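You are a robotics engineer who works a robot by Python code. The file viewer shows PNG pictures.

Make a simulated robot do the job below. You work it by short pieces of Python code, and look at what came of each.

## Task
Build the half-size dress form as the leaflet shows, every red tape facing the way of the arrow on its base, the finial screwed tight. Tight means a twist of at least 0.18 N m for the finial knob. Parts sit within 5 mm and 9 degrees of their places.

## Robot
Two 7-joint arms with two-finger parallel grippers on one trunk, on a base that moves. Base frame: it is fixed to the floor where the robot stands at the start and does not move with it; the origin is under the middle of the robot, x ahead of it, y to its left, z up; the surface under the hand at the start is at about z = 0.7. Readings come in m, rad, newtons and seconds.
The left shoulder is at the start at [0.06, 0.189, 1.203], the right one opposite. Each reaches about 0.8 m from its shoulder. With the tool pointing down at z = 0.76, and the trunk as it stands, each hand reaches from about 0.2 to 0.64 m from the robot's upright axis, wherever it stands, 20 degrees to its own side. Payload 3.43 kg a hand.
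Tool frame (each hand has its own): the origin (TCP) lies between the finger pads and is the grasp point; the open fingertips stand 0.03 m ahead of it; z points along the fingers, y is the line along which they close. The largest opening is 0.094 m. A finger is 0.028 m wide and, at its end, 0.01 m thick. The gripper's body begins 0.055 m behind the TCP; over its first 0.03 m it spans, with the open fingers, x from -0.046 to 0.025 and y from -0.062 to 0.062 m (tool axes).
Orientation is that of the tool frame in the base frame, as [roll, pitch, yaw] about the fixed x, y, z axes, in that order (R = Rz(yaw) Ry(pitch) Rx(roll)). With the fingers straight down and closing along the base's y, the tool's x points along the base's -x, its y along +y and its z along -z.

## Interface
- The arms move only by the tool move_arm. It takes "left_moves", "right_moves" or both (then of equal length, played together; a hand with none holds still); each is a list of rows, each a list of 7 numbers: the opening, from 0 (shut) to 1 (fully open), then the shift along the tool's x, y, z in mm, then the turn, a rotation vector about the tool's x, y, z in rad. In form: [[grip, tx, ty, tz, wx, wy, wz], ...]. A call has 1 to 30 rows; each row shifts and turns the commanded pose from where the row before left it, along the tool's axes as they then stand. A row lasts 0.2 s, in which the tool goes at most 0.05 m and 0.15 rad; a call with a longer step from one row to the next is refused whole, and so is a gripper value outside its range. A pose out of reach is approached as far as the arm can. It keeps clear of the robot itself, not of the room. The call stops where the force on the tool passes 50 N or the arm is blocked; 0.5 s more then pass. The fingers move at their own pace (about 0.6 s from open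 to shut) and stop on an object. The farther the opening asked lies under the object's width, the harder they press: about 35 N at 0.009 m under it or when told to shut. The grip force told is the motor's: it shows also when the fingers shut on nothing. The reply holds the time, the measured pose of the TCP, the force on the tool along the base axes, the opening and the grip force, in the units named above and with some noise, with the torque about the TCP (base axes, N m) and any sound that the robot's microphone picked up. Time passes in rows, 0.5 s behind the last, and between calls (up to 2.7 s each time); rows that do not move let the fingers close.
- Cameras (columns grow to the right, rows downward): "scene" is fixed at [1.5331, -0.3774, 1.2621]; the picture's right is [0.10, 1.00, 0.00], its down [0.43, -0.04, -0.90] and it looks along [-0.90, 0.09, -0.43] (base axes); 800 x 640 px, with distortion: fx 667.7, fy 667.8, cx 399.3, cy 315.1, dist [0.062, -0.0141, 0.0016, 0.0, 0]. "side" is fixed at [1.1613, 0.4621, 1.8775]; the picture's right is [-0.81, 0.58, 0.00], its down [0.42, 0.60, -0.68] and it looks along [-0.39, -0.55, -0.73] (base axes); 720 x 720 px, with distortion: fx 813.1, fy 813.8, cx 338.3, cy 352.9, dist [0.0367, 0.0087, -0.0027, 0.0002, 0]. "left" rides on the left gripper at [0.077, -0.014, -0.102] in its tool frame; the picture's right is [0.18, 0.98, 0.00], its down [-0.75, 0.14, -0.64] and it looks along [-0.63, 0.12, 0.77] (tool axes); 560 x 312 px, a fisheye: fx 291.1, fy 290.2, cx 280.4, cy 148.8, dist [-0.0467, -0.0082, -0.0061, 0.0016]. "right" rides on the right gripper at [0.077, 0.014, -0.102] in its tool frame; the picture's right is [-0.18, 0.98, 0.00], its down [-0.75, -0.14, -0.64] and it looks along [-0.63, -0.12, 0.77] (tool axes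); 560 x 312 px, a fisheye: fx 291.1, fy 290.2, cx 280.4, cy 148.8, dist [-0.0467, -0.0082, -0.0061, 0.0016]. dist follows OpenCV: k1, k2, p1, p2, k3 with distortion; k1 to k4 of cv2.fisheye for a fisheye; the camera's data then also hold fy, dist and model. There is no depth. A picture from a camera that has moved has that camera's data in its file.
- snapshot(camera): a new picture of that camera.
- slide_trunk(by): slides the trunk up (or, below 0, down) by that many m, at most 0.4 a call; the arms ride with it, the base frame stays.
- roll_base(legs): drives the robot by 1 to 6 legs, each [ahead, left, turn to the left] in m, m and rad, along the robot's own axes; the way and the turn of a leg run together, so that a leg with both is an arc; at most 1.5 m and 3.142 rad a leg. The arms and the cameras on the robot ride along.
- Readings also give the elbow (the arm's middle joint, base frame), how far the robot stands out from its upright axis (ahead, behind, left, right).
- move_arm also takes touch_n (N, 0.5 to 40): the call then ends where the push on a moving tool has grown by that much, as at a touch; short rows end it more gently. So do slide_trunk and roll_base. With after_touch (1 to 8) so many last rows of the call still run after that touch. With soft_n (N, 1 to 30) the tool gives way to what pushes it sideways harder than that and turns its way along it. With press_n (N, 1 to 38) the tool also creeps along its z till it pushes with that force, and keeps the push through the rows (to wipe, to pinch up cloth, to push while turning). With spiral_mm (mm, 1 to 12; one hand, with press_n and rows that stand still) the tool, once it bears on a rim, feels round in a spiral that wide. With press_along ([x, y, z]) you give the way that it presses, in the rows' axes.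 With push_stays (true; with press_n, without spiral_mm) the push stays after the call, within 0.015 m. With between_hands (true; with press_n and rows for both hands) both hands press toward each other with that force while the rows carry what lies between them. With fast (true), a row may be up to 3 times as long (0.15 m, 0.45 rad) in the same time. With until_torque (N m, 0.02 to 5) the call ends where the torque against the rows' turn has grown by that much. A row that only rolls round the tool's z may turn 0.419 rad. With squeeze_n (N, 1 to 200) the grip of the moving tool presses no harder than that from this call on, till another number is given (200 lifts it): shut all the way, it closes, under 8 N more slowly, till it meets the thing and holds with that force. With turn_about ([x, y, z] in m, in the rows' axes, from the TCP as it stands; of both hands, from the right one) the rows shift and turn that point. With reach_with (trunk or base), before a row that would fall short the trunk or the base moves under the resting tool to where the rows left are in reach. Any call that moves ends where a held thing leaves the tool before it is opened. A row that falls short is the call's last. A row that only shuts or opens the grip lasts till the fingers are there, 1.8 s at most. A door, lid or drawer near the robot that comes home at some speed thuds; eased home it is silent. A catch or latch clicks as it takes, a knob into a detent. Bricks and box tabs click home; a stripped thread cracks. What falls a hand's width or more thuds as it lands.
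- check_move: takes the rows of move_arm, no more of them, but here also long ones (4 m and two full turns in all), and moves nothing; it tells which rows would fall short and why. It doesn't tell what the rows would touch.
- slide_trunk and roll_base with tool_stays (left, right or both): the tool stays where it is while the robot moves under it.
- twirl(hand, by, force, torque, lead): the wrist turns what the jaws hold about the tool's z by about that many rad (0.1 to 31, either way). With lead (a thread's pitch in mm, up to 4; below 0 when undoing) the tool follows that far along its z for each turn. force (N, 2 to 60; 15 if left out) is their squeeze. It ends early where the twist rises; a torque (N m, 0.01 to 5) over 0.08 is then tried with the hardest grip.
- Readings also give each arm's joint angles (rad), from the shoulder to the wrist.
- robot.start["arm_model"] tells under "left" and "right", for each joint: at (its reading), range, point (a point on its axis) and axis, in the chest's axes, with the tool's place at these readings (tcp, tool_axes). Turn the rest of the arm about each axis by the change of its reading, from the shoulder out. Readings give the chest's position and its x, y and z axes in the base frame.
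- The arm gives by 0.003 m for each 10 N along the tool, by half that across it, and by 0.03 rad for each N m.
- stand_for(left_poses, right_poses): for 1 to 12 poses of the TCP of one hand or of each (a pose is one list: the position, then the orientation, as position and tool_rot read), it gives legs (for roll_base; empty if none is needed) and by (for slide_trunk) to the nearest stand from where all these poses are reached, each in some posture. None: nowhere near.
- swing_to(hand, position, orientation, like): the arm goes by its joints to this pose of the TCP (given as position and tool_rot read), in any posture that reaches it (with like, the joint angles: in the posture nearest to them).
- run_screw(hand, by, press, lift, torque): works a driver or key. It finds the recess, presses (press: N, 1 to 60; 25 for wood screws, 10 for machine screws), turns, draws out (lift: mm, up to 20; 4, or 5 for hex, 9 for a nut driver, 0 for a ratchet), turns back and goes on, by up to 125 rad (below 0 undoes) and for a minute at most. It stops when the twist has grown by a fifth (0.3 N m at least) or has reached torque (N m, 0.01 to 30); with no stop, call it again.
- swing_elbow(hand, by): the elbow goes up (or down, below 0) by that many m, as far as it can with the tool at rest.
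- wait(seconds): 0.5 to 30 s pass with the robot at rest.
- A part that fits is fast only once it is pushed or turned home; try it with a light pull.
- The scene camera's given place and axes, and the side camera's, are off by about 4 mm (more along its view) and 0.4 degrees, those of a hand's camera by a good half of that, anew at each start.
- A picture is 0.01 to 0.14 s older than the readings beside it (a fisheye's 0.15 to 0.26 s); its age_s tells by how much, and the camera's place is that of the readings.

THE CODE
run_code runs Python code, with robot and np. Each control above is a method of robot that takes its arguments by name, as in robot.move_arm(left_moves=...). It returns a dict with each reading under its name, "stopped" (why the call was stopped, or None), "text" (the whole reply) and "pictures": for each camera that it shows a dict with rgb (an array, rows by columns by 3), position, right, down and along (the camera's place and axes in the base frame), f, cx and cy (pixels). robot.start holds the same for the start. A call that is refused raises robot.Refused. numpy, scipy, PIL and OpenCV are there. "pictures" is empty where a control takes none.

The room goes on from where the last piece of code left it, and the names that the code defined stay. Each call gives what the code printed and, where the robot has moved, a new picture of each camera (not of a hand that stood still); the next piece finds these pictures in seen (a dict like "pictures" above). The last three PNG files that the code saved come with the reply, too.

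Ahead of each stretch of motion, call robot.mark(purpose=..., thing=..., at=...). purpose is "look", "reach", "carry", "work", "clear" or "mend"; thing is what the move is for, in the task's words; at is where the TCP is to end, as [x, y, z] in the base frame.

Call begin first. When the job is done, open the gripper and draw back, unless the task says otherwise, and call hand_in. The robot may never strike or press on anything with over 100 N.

Request:
begin()

```text
The code runs in /workdir/runs/start0.
time: 0.0
left_position: [0.4573, 0.1912, 1.0238]
left_tool_rot: [3.141, -0.001, -3.141]
left_ft_force: [-0.9, 0.0, 0.6]
left_ft_torque: [0.01, 0.0, -0.02]
left_finger_gap: 0.094
left_finger_force: 0.0
left_joint angles: [0.01, 0.541, 0.204, 1.794, 0.0, 0.602, -0.01]
left_elbow: [0.2759, 0.1914, 1.4309]
right_position: [0.2905, -0.5892, 0.9348]
right_tool_rot: [3.14, -0.001, -3.14]
right_ft_force: [-0.5, 0.3, -0.4]
right_ft_torque: [0.01, -0.01, -0.01]
right_finger_gap: 0.0941
right_finger_force: 0.0
right_joint angles: [1.051, 0.775, 0.44, 1.293, 0.0, 0.634, -1.051]
right_elbow: [0.1968, -0.4249, 1.3379]
trunk travel left (down, up): [-0.775, 0.215]
robot x, y, heading: [0.0012, -0.0003, -0.002]
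stands out: [0.504, 0.23, 0.254, 0.651]
chest position: [0.0022, -0.0012, 1.2018]
chest axes: [[1.0, 0.0, -0.0015], [0.0, 1.0, 0.0013], [0.0015, -0.0013, 1.0]]
at 0 s; pictures: scene, right, left, side
```

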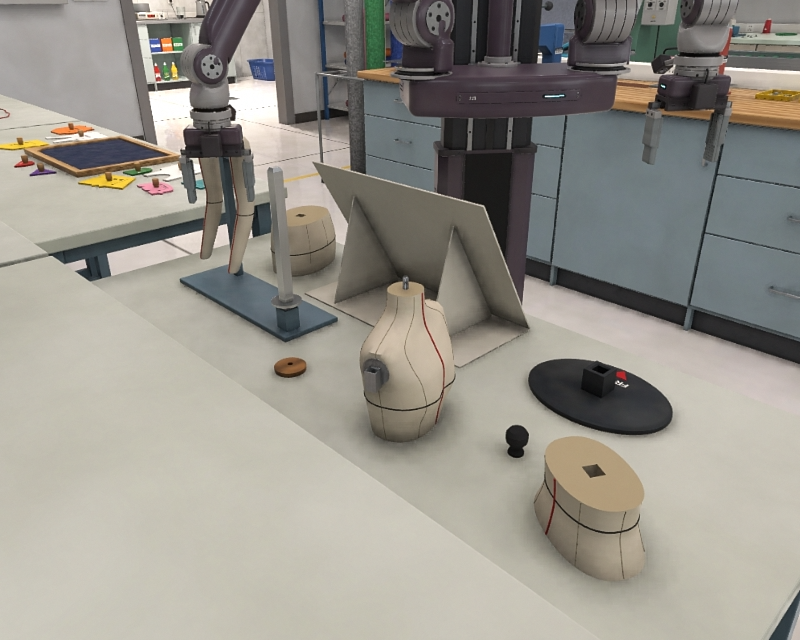

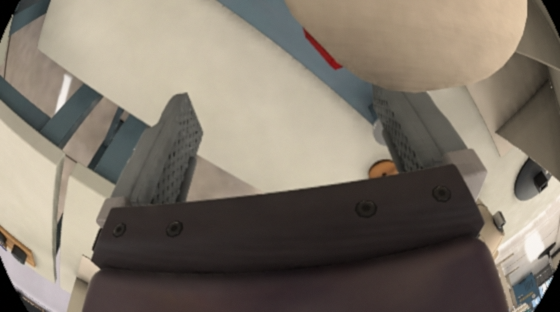

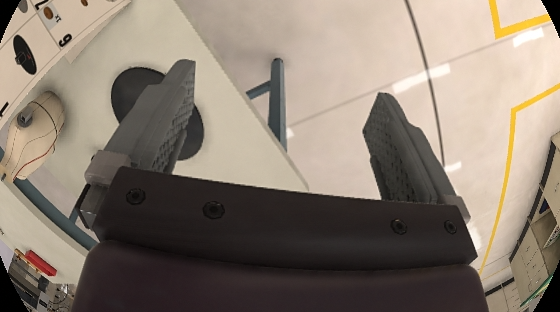

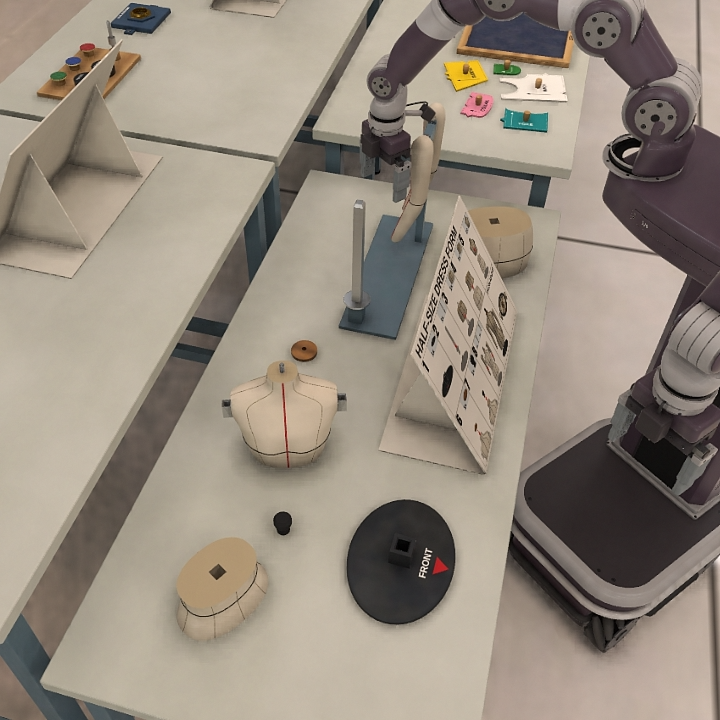

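```python
import numpy as np, cv2
from PIL import Image
S=robot.start
print(S.keys())
for k,v in S['pictures'].items():
    print(k,{kk:(vv if kk!='rgb' else vv.shape) for kk,vv in v.items()})
print(S['arm_model'])
def crop(img,x0,y0,x1,y1,s,name):
    im=Image.fromarray(img[y0:y1,x0:x1]).resize((int((x1-x0)*s),int((y1-y0)*s)),Image.LANCZOS); im.save(name)
P0=S['pictures']
crop(P0['side']['rgb'],370,180,550,490,4,'a.png')
crop(P0['scene']['rgb'],150,100,480,450,3,'b.png')
crop(P0['scene']['rgb'],340,250,700,600,3,'c.png')
```

```text
dict_keys(['stopped', 'text', 'time', 'left_position', 'left_tool_rot', 'left_ft_force', 'left_ft_torque', 'left_finger_gap', 'left_finger_force', 'left_joint angles', 'left_elbow', 'right_position', 'right_tool_rot', 'right_ft_force', 'right_ft_torque', 'right_finger_gap', 'right_finger_force', 'right_joint angles', 'right_elbow', 'trunk travel left (down, up)', 'robot x, y, heading', 'stands out', 'chest position', 'chest axes', 'pictures', 'arm_model'])
scene {'position': array([ 1.5331, -0.3774,  1.2621]), 'right': array([0.0957, 0.9954, 0.    ]), 'down': array([ 0.4322, -0.0415, -0.9008]), 'along': array([-0.8967,  0.0862, -0.4342]), 'f': 667.7, 'cx': 399.3, 'cy': 315.1, 'fy': 667.8, 'dist': array([ 0.062 , -0.0141,  0.0016,  0.    ,  0.    ]), 'model': 'radial', 'age_s': 0.098, 'rgb': (640, 800, 3)}
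right {'position': array([ 0.2136, -0.5752,  1.0368]), 'right': array([0.1847, 0.9828, 0.0023]), 'down': array([ 0.7536, -0.1431,  0.6416]), 'along': array([ 0.6308, -0.1168, -0.7671]), 'f': 291.1, 'cx': 280.4, 'cy': 148.8, 'fy': 290.2, 'dist': array([-0.0467, -0.0082, -0.0061,  0.0016]), 'model': 'fisheye', 'age_s': 0.216, 'rgb': (312, 560, 3)}
left {'position': array([0.3814, 0.1762, 1.127 ]), 'right': array([-0.1837,  0.983 ,  0.0027]), 'down': array([0.7544, 0.1393, 0.6415]), 'along': array([ 0.6301,  0.1199, -0.7671]), 'f': 291.1, 'cx': 280.4, 'cy': 148.8, 'fy': 290.2, 'dist': array([-0.0467, -0.0082, -0.0061,  0.0016]), 'model': 'fisheye', 'age_s': 0.163, 'rgb': (312, 560, 3)}
side {'position': array([1.1613, 0.4621, 1.8775]), 'right': array([-0.815 ,  0.5795,  0.    ]), 'down': array([ 0.4246,  0.5973, -0.6804]), 'along': array([-0.3943, -0.5545, -0.7328]), 'f': 813.1, 'cx': 338.3, 'cy': 352.9, 'fy': 813.8, 'dist': array([ 0.0367,  0.0087, -0.0027,  0.0002,  0.    ]), 'model': 'radial', 'age_s': 0.11, 'rgb': (720, 720, 3)}
{'left': {'at': [0.01012, 0.5414, 0.20403, 1.79385, 0.00035, 0.60179, -0.01047], 'range': [[-2.25147, 2.25147], [-0.31416, 2.70526], [-0.45379, 1.65806], [0.03491, 2.56563], [-2.86234, 2.86234], [-2.00713, 0.95993], [-3.00197, 3.00197]], 'point': [[0.0584, 0.1902, -0.0997], [0.0582, 0.1903, 0.0003], [0.1398, 0.1913, 0.1364], [0.2729, 0.1928, 0.2298], [0.3506, 0.1935, 0.1782], [0.455, 0.1944, 0.0268], [0.4551, 0.1943, -0.0432]], 'axis': [[-0.0015, 0.0013, 1.0], [-0.0101, 0.9999, -0.0013], [-0.0101, 0.9999, -0.0013], [-0.0101, 0.9999, -0.0013], [-0.5678, -0.0047, 0.8232], [-0.0104, 0.9999, -0.0015], [-0.002, 0.0014, 1.0]], 'slides': [False, False, False, False, False, False, False], 'tcp': [0.4554, 0.1941, -0.1782], 'tool_axes': [[-1.0, 0.0, -0.002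], [0.0, 1.0, -0.0014], [0.002, -0.0014, -1.0]]}, 'right': {'at': [1.05069, 0.77562, 0.43912, 1.29381, 0.00035, 0.63268, -1.05104], 'range': [[-2.25147, 2.25147], [-0.31416, 2.70526], [-0.45379, 1.65806], [0.03491, 2.56563], [-2.86234, 2.86234], [-2.00713, 0.95993], [-3.00197, 3.00197]], 'point': [[0.0584, -0.1874, -0.0993], [0.0582, -0.1873, 0.0007], [0.1133, -0.2836, 0.1143], [0.1932, -0.4232, 0.1374], [0.2327, -0.492, 0.0883], [0.287, -0.5866, -0.0598], [0.2871, -0.5867, -0.1298]], 'axis': [[0.0015, -0.0013, -1.0], [0.8677, 0.497, 0.0006], [0.8677, 0.497, 0.0006], [0.8677, 0.497, 0.0006], [0.2953, -0.5145, -0.8051], [0.8679, 0.4968, 0.0009], [0.0019, -0.0015, -1.0]], 'slides': [False, False, False, False, False, False, False], 'tcp': [0.2874, -0.5869, -0.2648], 'tool_axes': [[-1.0, -0.0002, -0.0019], [-0.0002, 1.0, -0.0015], [0.0019, -0.0015, -1.0]]}}
at 0 s; pictures: a.png, b.png, c.png
```

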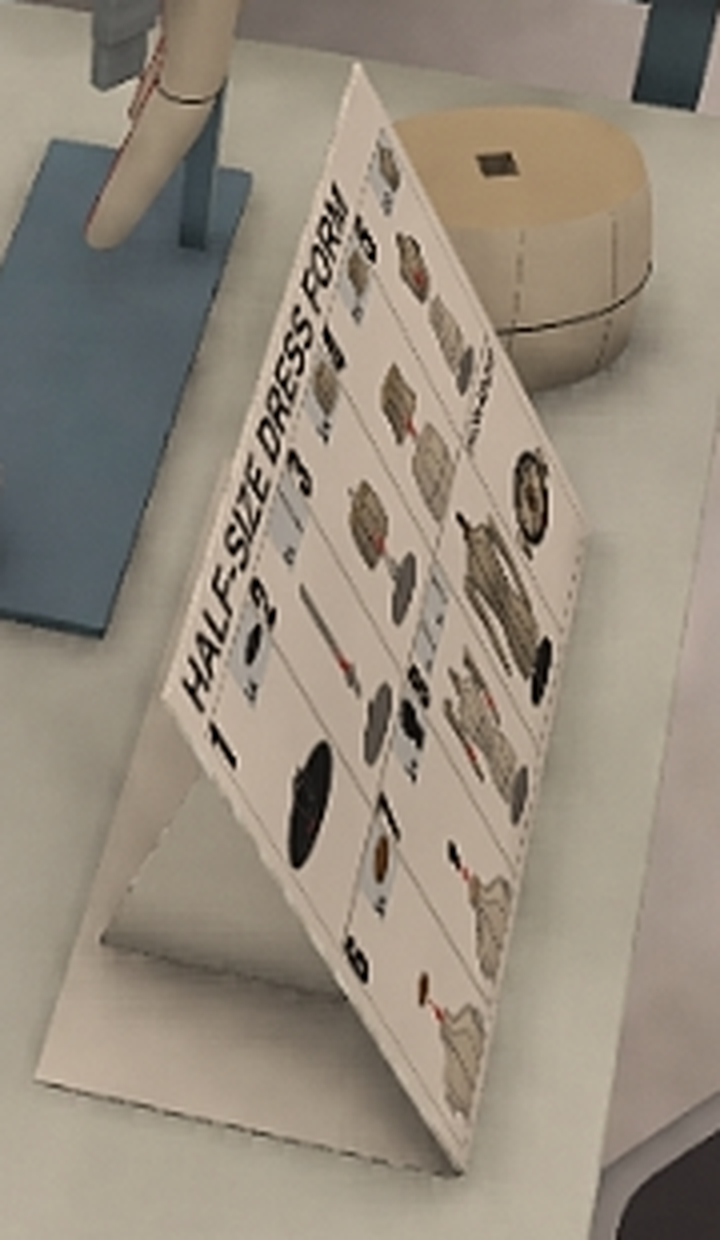

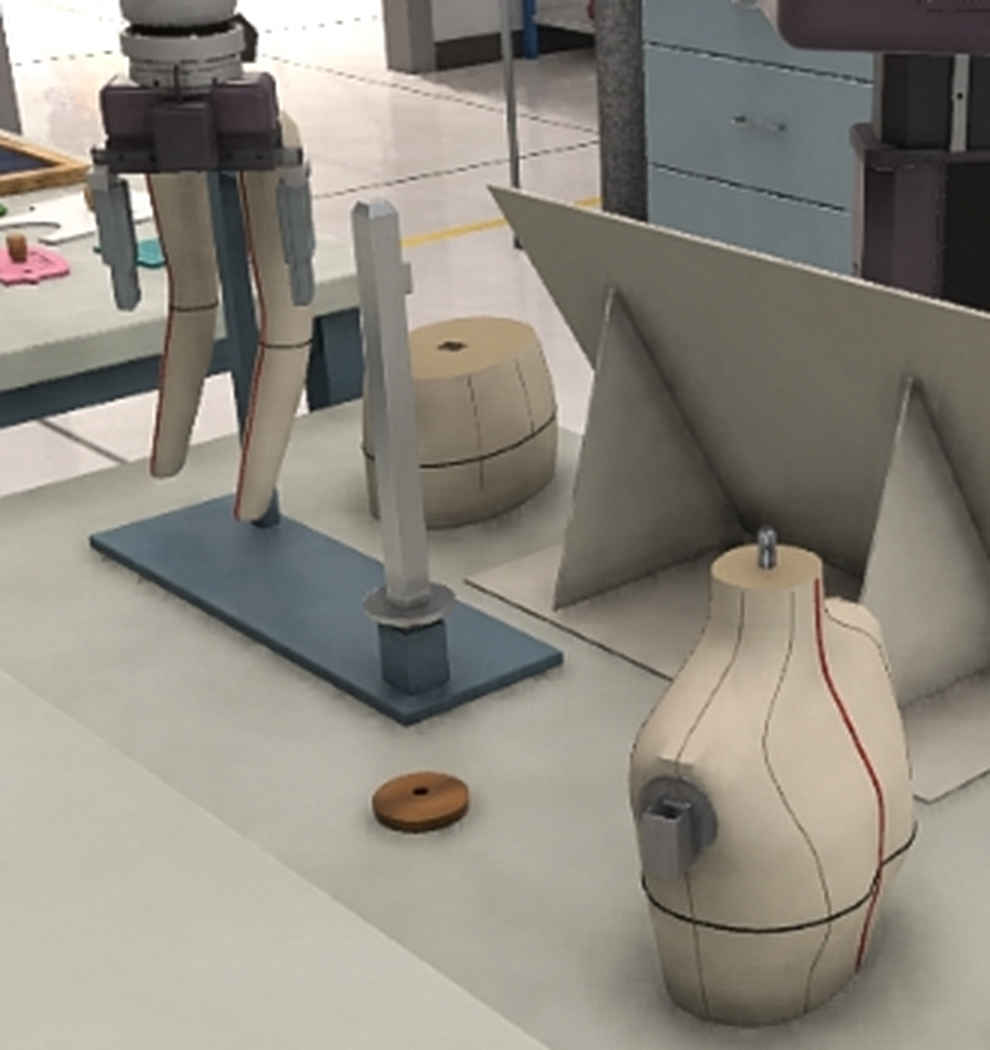

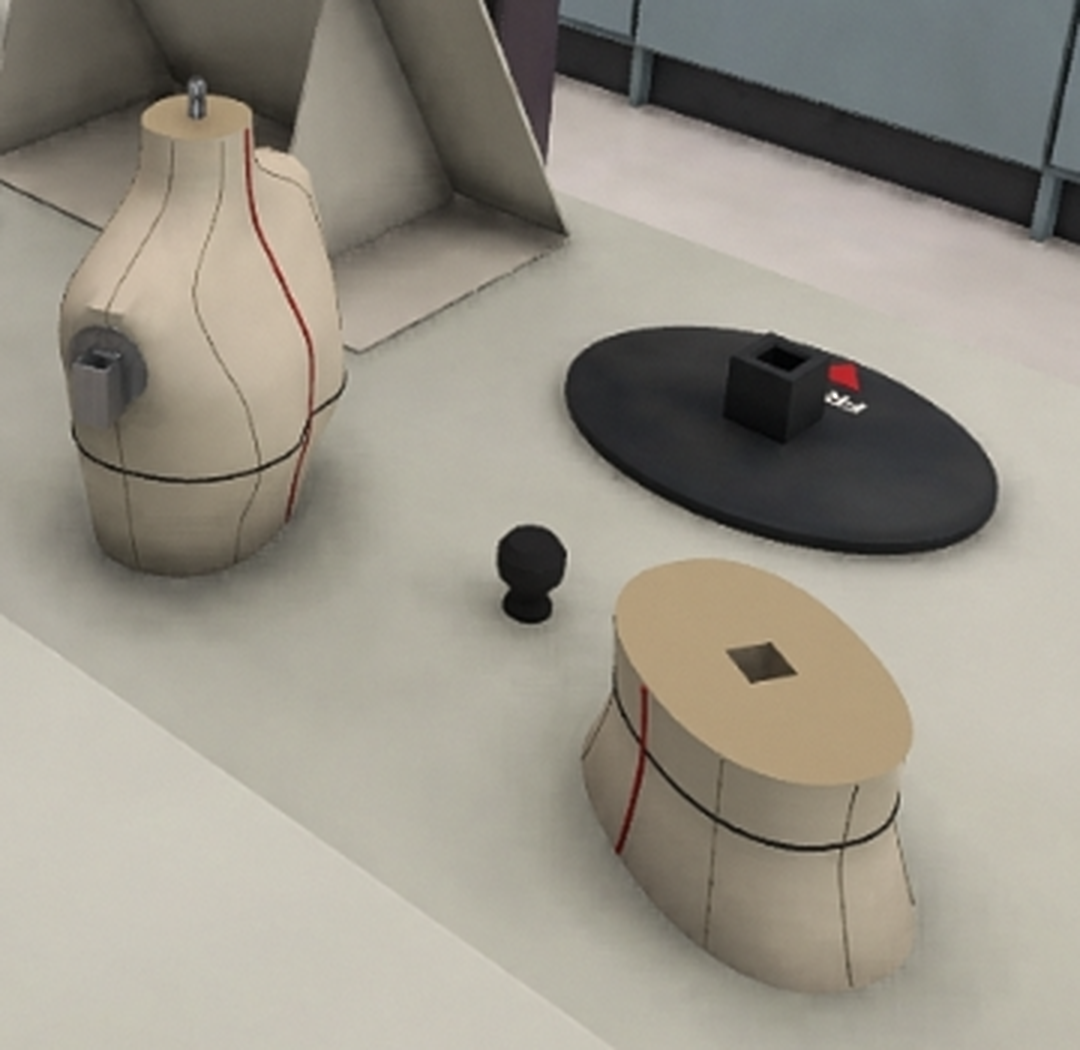

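```python
from scipy.spatial.transform import Rotation as Rot
def K(c): return np.array([[c['f'],0,c['cx']],[0,c.get('fy',c['f']),c['cy']],[0,0,1.]])
def Rc(c): return np.array([c['right'],c['down'],c['along']],float)
def proj(c,P):
    P=np.atleast_2d(np.array(P,float)); Q=(P-c['position'])@Rc(c).T
    if c['model']=='fisheye':
        r=np.hypot(Q[:,0],Q[:,1]); th=np.arctan2(r,Q[:,2]); k=c['dist']
        td=th*(1+k[0]*th**2+k[1]*th**4+k[2]*th**6+k[3]*th**8)
        s=td/np.maximum(r,1e-12)
        return np.c_[c['f']*Q[:,0]*s+c['cx'],c['fy']*Q[:,1]*s+c['cy']]
    x=Q[:,0]/Q[:,2]; y=Q[:,1]/Q[:,2]; k1,k2,p1,p2,k3=c['dist']; r2=x*x+y*y
    d=1+k1*r2+k2*r2**2+k3*r2**3
    xd=x*d+2*p1*x*y+p2*(r2+2*x*x); yd=y*d+p1*(r2+2*y*y)+2*p2*x*y
    return np.c_[c['f']*xd+c['cx'],c['fy']*yd+c['cy']]
def ray(c,uv):
    uv=np.atleast_2d(np.array(uv,float))
    if c['model']=='fisheye':
        x=(uv[:,0]-c['cx'])/c['f']; y=(uv[:,1]-c['cy'])/c['fy']; td=np.hypot(x,y); th=td.copy(); k=c['dist']
        for i in range(20):
            f=th*(1+k[0]*th**2+k[1]*th**4+k[2]*th**6+k[3]*th**8)-td
            df=1+3*k[0]*th**2+5*k[1]*th**4+7*k[2]*th**6+9*k[3]*th**8
            th=th-f/df
        s=np.sin(th)/np.maximum(td,1e-12); d=np.c_[x*s,y*s,np.cos(th)]
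    else:
        n=cv2.undistortPoints(uv.reshape(-1,1,2),K(c),np.array(c['dist'])).reshape(-1,2)
        d=np.c_[n,np.ones(len(n))]
    d=d@np.linalg.inv(Rc(c)).T
    return d/np.linalg.norm(d,axis=1)[:,None]
def onz(c,uv,z):
    d=ray(c,uv); t=(z-c['position'][2])/d[:,2]
    return np.squeeze(c['position']+d*t[:,None])
def tri(*obs):
    A=np.zeros((3,3));b=np.zeros(3);L=[]
    for c,uv in obs:
        d=ray(c,uv)[0]; M=np.eye(3)-np.outer(d,d); A+=M; b+=M@c['position']; L.append((M,c['position']))
    p=np.linalg.solve(A,b)
    return p,[round(float(np.linalg.norm(M@(p-o))),4) for M,o in L]
def snap(cam,n=1):
    ims=[]
    for i in range(n):
        r=robot.snapshot(camera=cam); c=dict(r['pictures'][cam]); ims.append(c['rgb'].astype(float))
    c['rgb']=np.clip(np.mean(ims,0)+.5,0,255).astype(np.uint8); return c
SC=snap('scene',6); SD=snap('side',6)
np.set_printoptions(precision=4,suppress=True,linewidth=160)
# leaflet corners
for n,a,b in [('TL',(484.5,205.5),(411,353)),('TR',(313,162),(459,196)),('BL',(529,328),(486,474))]:
    print(n,tri((SC,a),(SD,b)))
src=np.float32([[410.8,353.5],[459,195.5],[517,314.5],[486,473.5]])
H=cv2.getPerspectiveTransform(src,np.float32([[0,0],[1500,0],[1500,900],[0,900]]))
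Image.fromarray(cv2.warpPerspective(SD['rgb'],H,(1500,900),flags=cv2.INTER_CUBIC)).save('a.png')
crop(P0['left']['rgb'],0,0,240,200,5,'b.png')
print(robot.snapshot(camera='left')['text'])
```

```text
TL (array([ 0.5856, -0.158 ,  0.9764]), [0.0019, 0.0019])
TR (array([ 0.2636, -0.4171,  0.9729]), [0.002, 0.002])
BL (array([ 0.4933, -0.0418,  0.7194]), [0.0036, 0.0036])
taken
at 0 s; pictures: a.png, b.png
```

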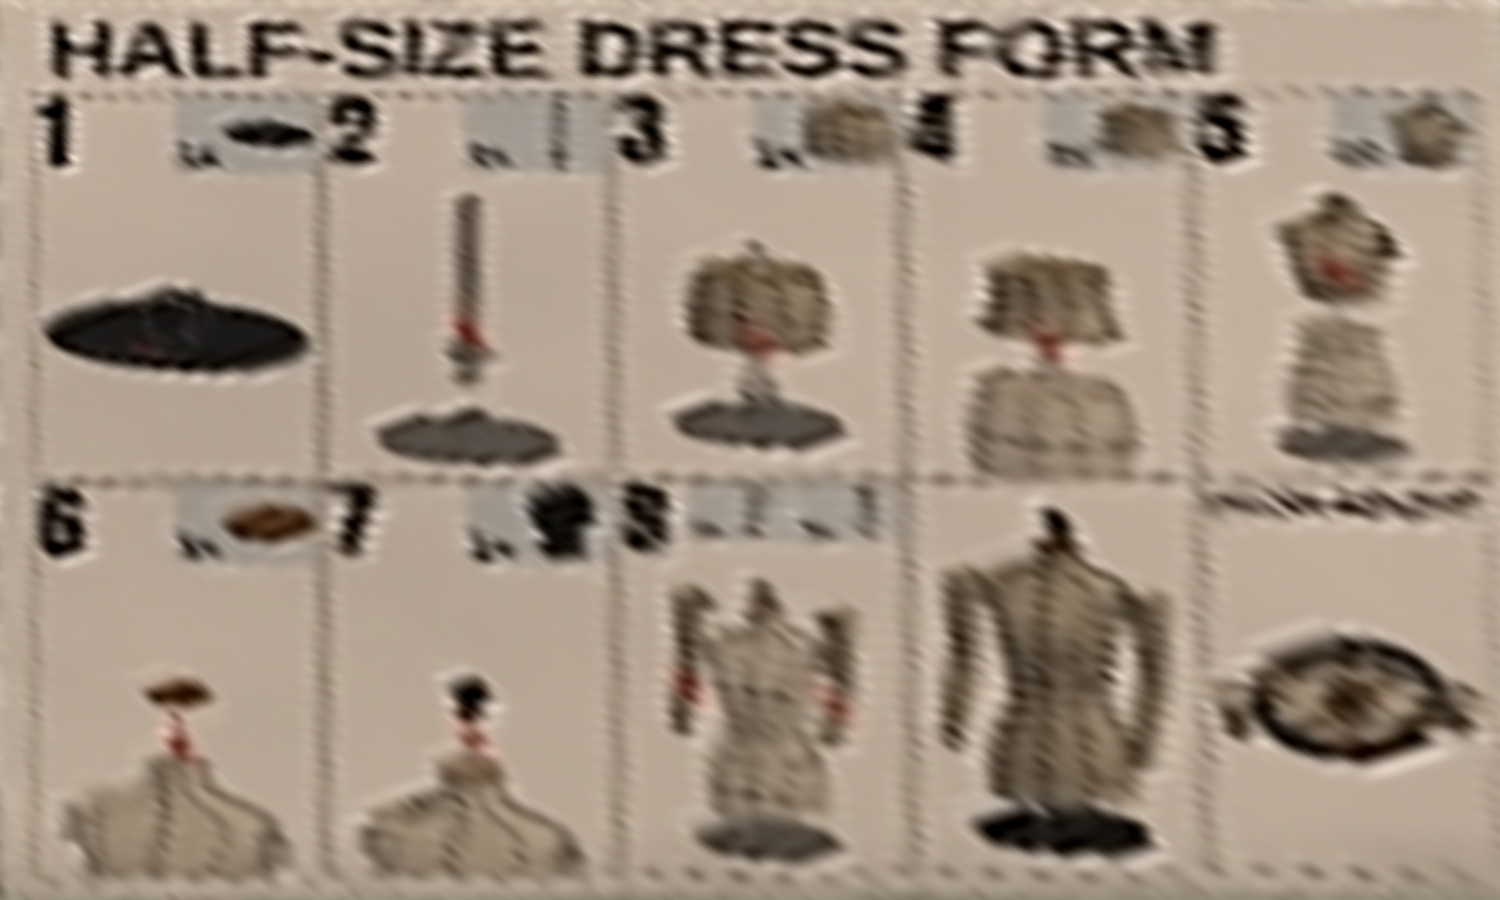

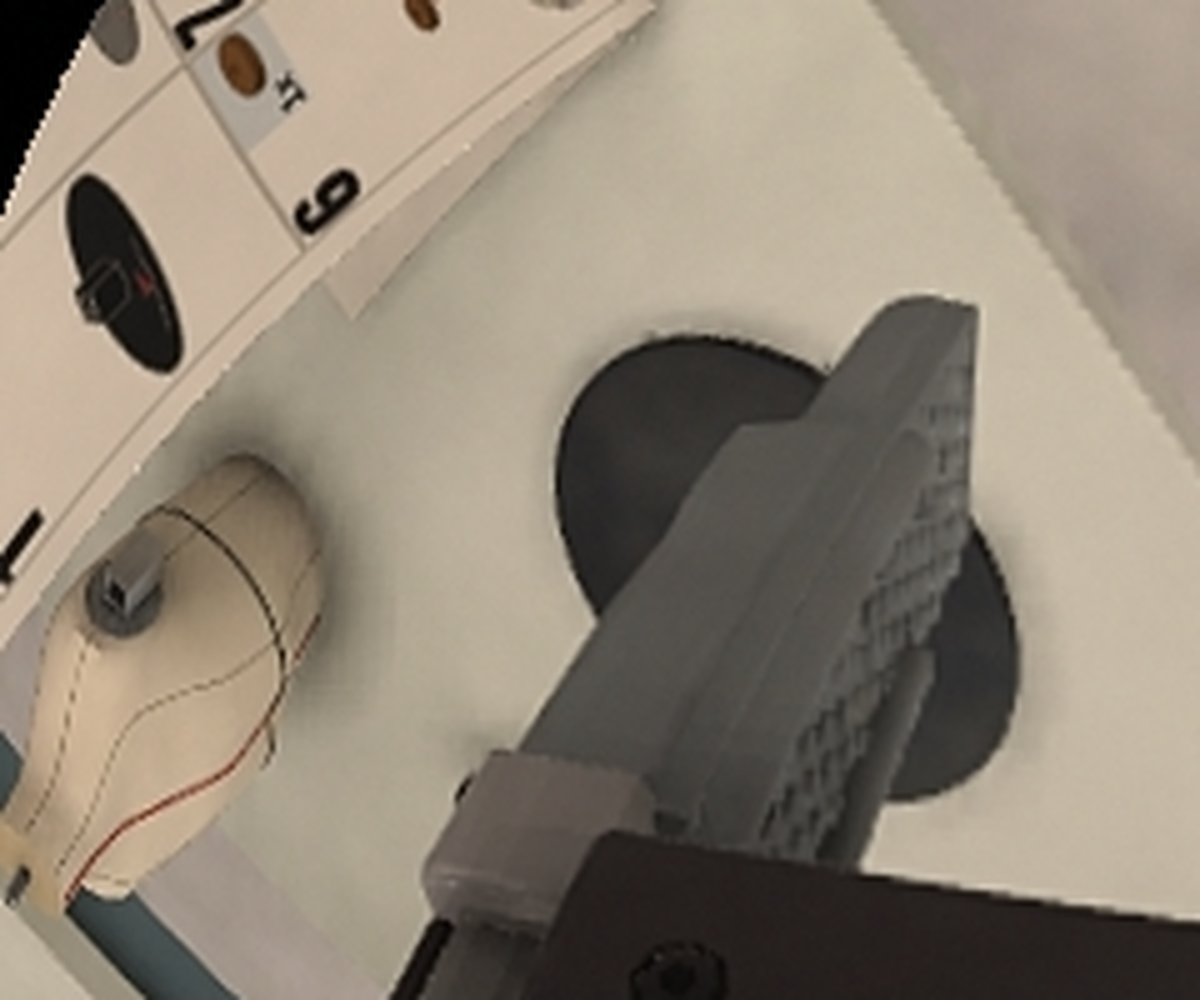

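```python
from PIL import ImageDraw
def zoom(c,x0,y0,x1,y1,s,name=None,pts=None,step=10,gamma=1.0,lines=None):
    img=c['rgb'] if isinstance(c,dict) else c
    M=np.array([[s,0,-(x0)*s],[0,s,-(y0)*s]],float)
    a=cv2.warpAffine(img,M,(int((x1-x0)*s),int((y1-y0)*s)),flags=cv2.INTER_CUBIC)
    if gamma!=1: a=(255*(a/255.)**gamma).astype(np.uint8)
    im=Image.fromarray(a); d=ImageDraw.Draw(im)
    for x in range((x0//step+1)*step,x1,step):
        d.line([((x-x0)*s,0),((x-x0)*s,6)],fill=(0,0,255)); d.text(((x-x0)*s-8,7),str(x),fill=(0,0,255))
    for y in range((y0//step+1)*step,y1,step):
        d.line([(0,(y-y0)*s),(6,(y-y0)*s)],fill=(0,0,255)); d.text((8,(y-y0)*s-5),str(y),fill=(0,0,255))
    if pts is not None:
        for u,v in np.atleast_2d(pts):
            X,Y=(u-x0)*s,(v-y0)*s; d.ellipse([X-1.5,Y-1.5,X+1.5,Y+1.5],fill=(0,255,0))
    if lines is not None:
        for L in lines:
            d.line([((u-x0)*s,(v-y0)*s) for u,v in L],fill=(0,255,0))
    if name: im.save(name)
    return im
def side_by(ims,name):
    W=sum(i.width for i in ims); Hh=max(i.height for i in ims); o=Image.new('RGB',(W,Hh)); x=0
    for i in ims: o.paste(i,(x,0)); x+=i.width
    o.save(name)
side_by([zoom(SC,170,100,350,350,4.5),zoom(SD,330,90,470,345,4.5)],'a.png')
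side_by([zoom(SC,520,345,680,445,5,gamma=.55),zoom(SD,335,490,465,635,5,gamma=.55)],'b.png')
side_by([zoom(SC,345,265,470,450,5),zoom(SD,210,335,360,480,6)],'c.png')
```

```text
at 0 s; pictures: a.png, b.png, c.png
```

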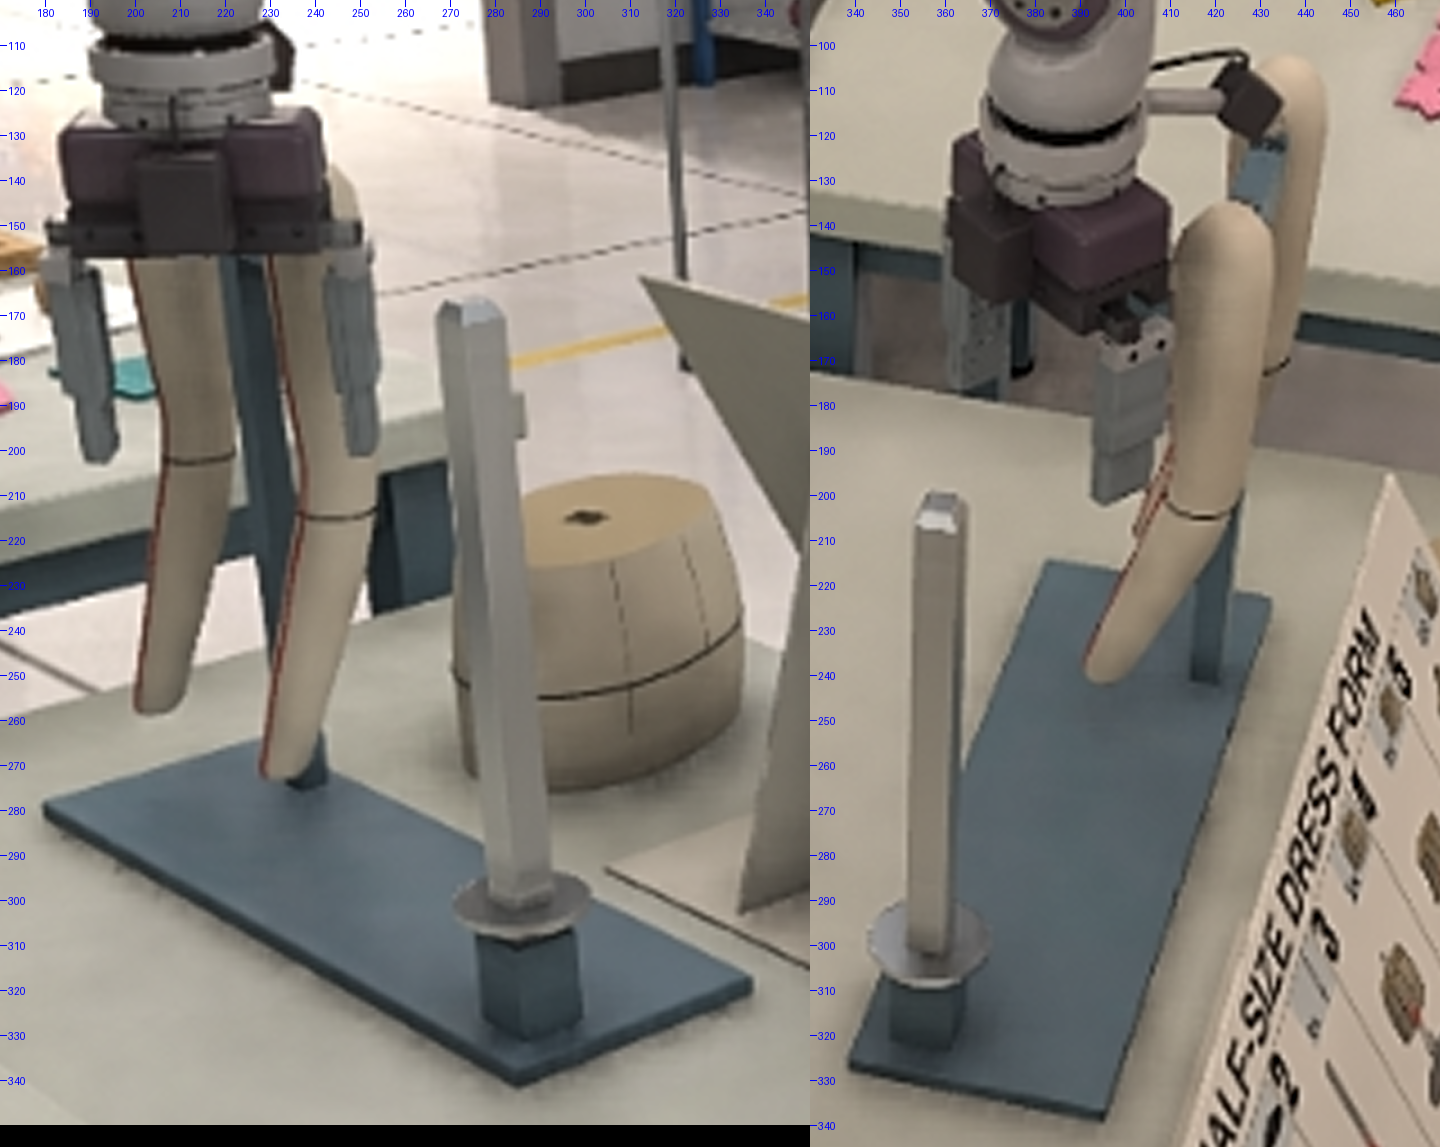

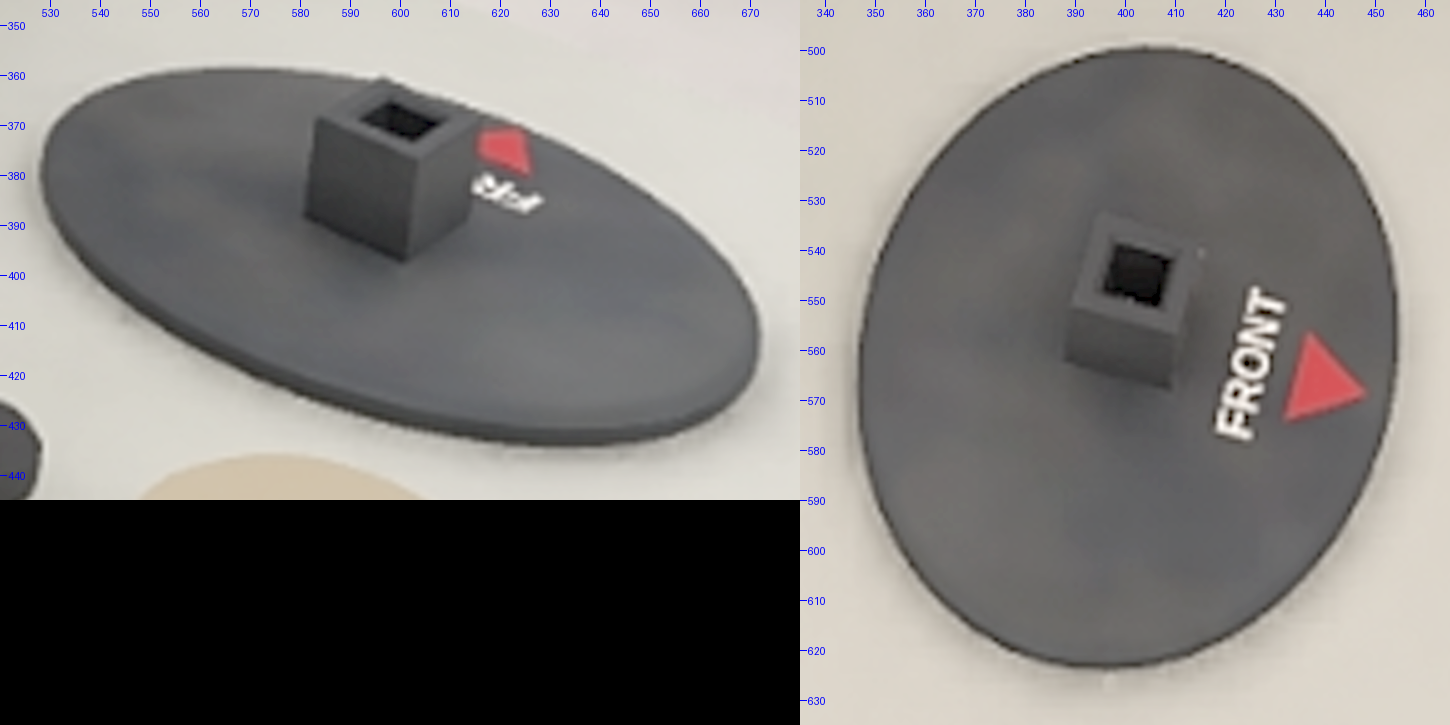

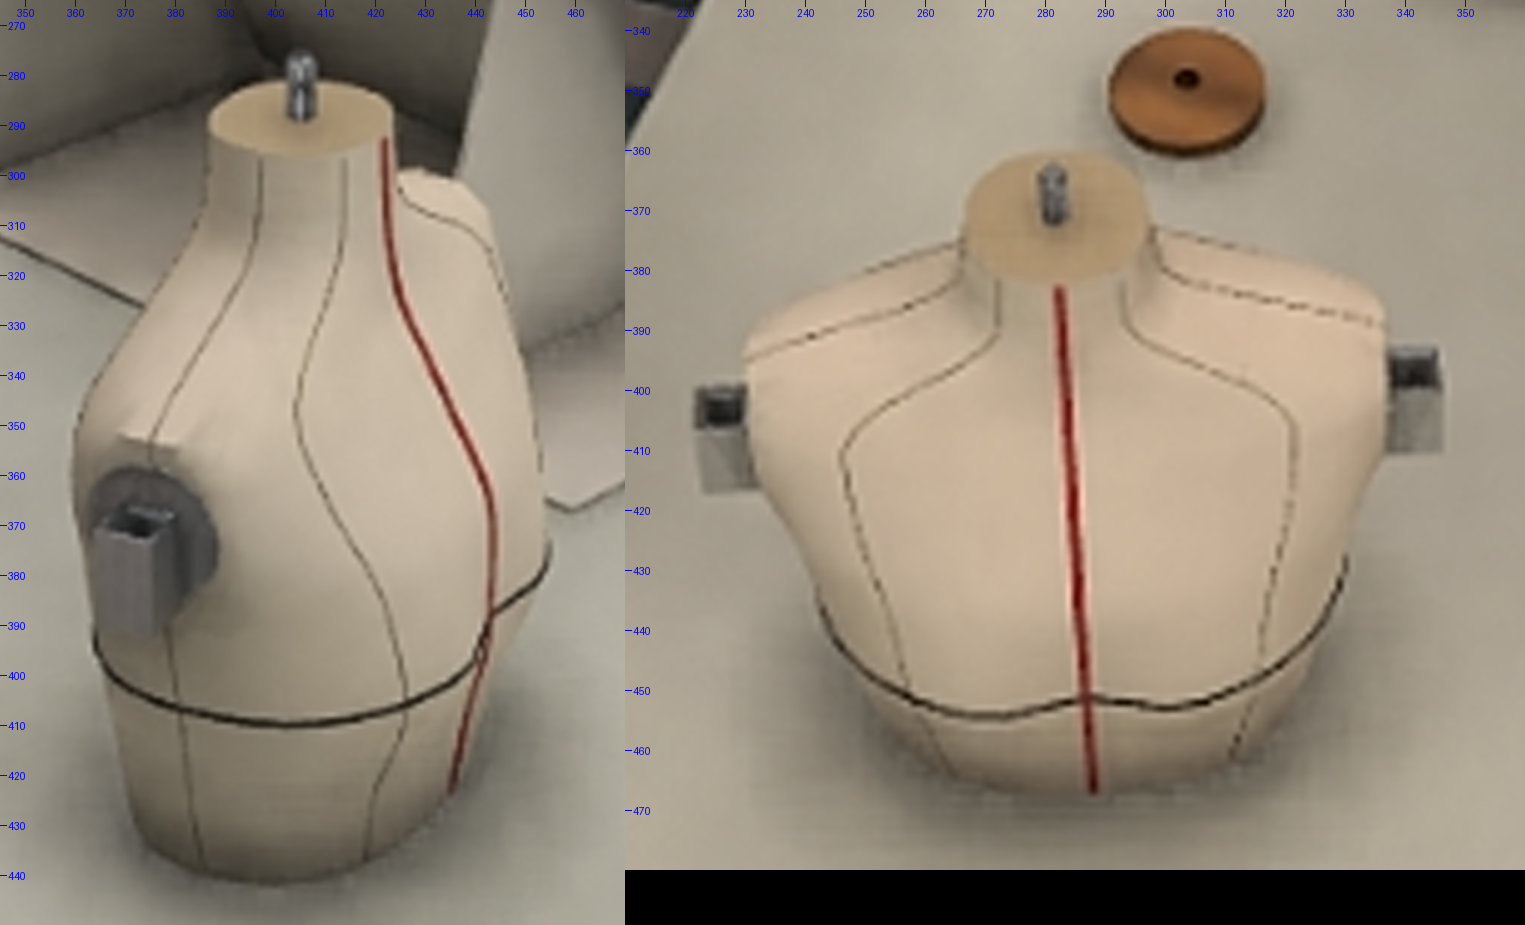

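```python
side_by([zoom(SC,255,155,345,285,8),zoom(SD,455,195,545,290,8)],'a.png')
side_by([zoom(SC,495,415,655,590,5),zoom(SD,165,500,305,650,5)],'b.png')
side_by([zoom(SD,340,190,380,335,8),zoom(SD,400,95,460,225,9),zoom(SC,260,280,320,390,9)],'c.png')
```

```text
at 0 s; pictures: a.png, b.png, c.png
```

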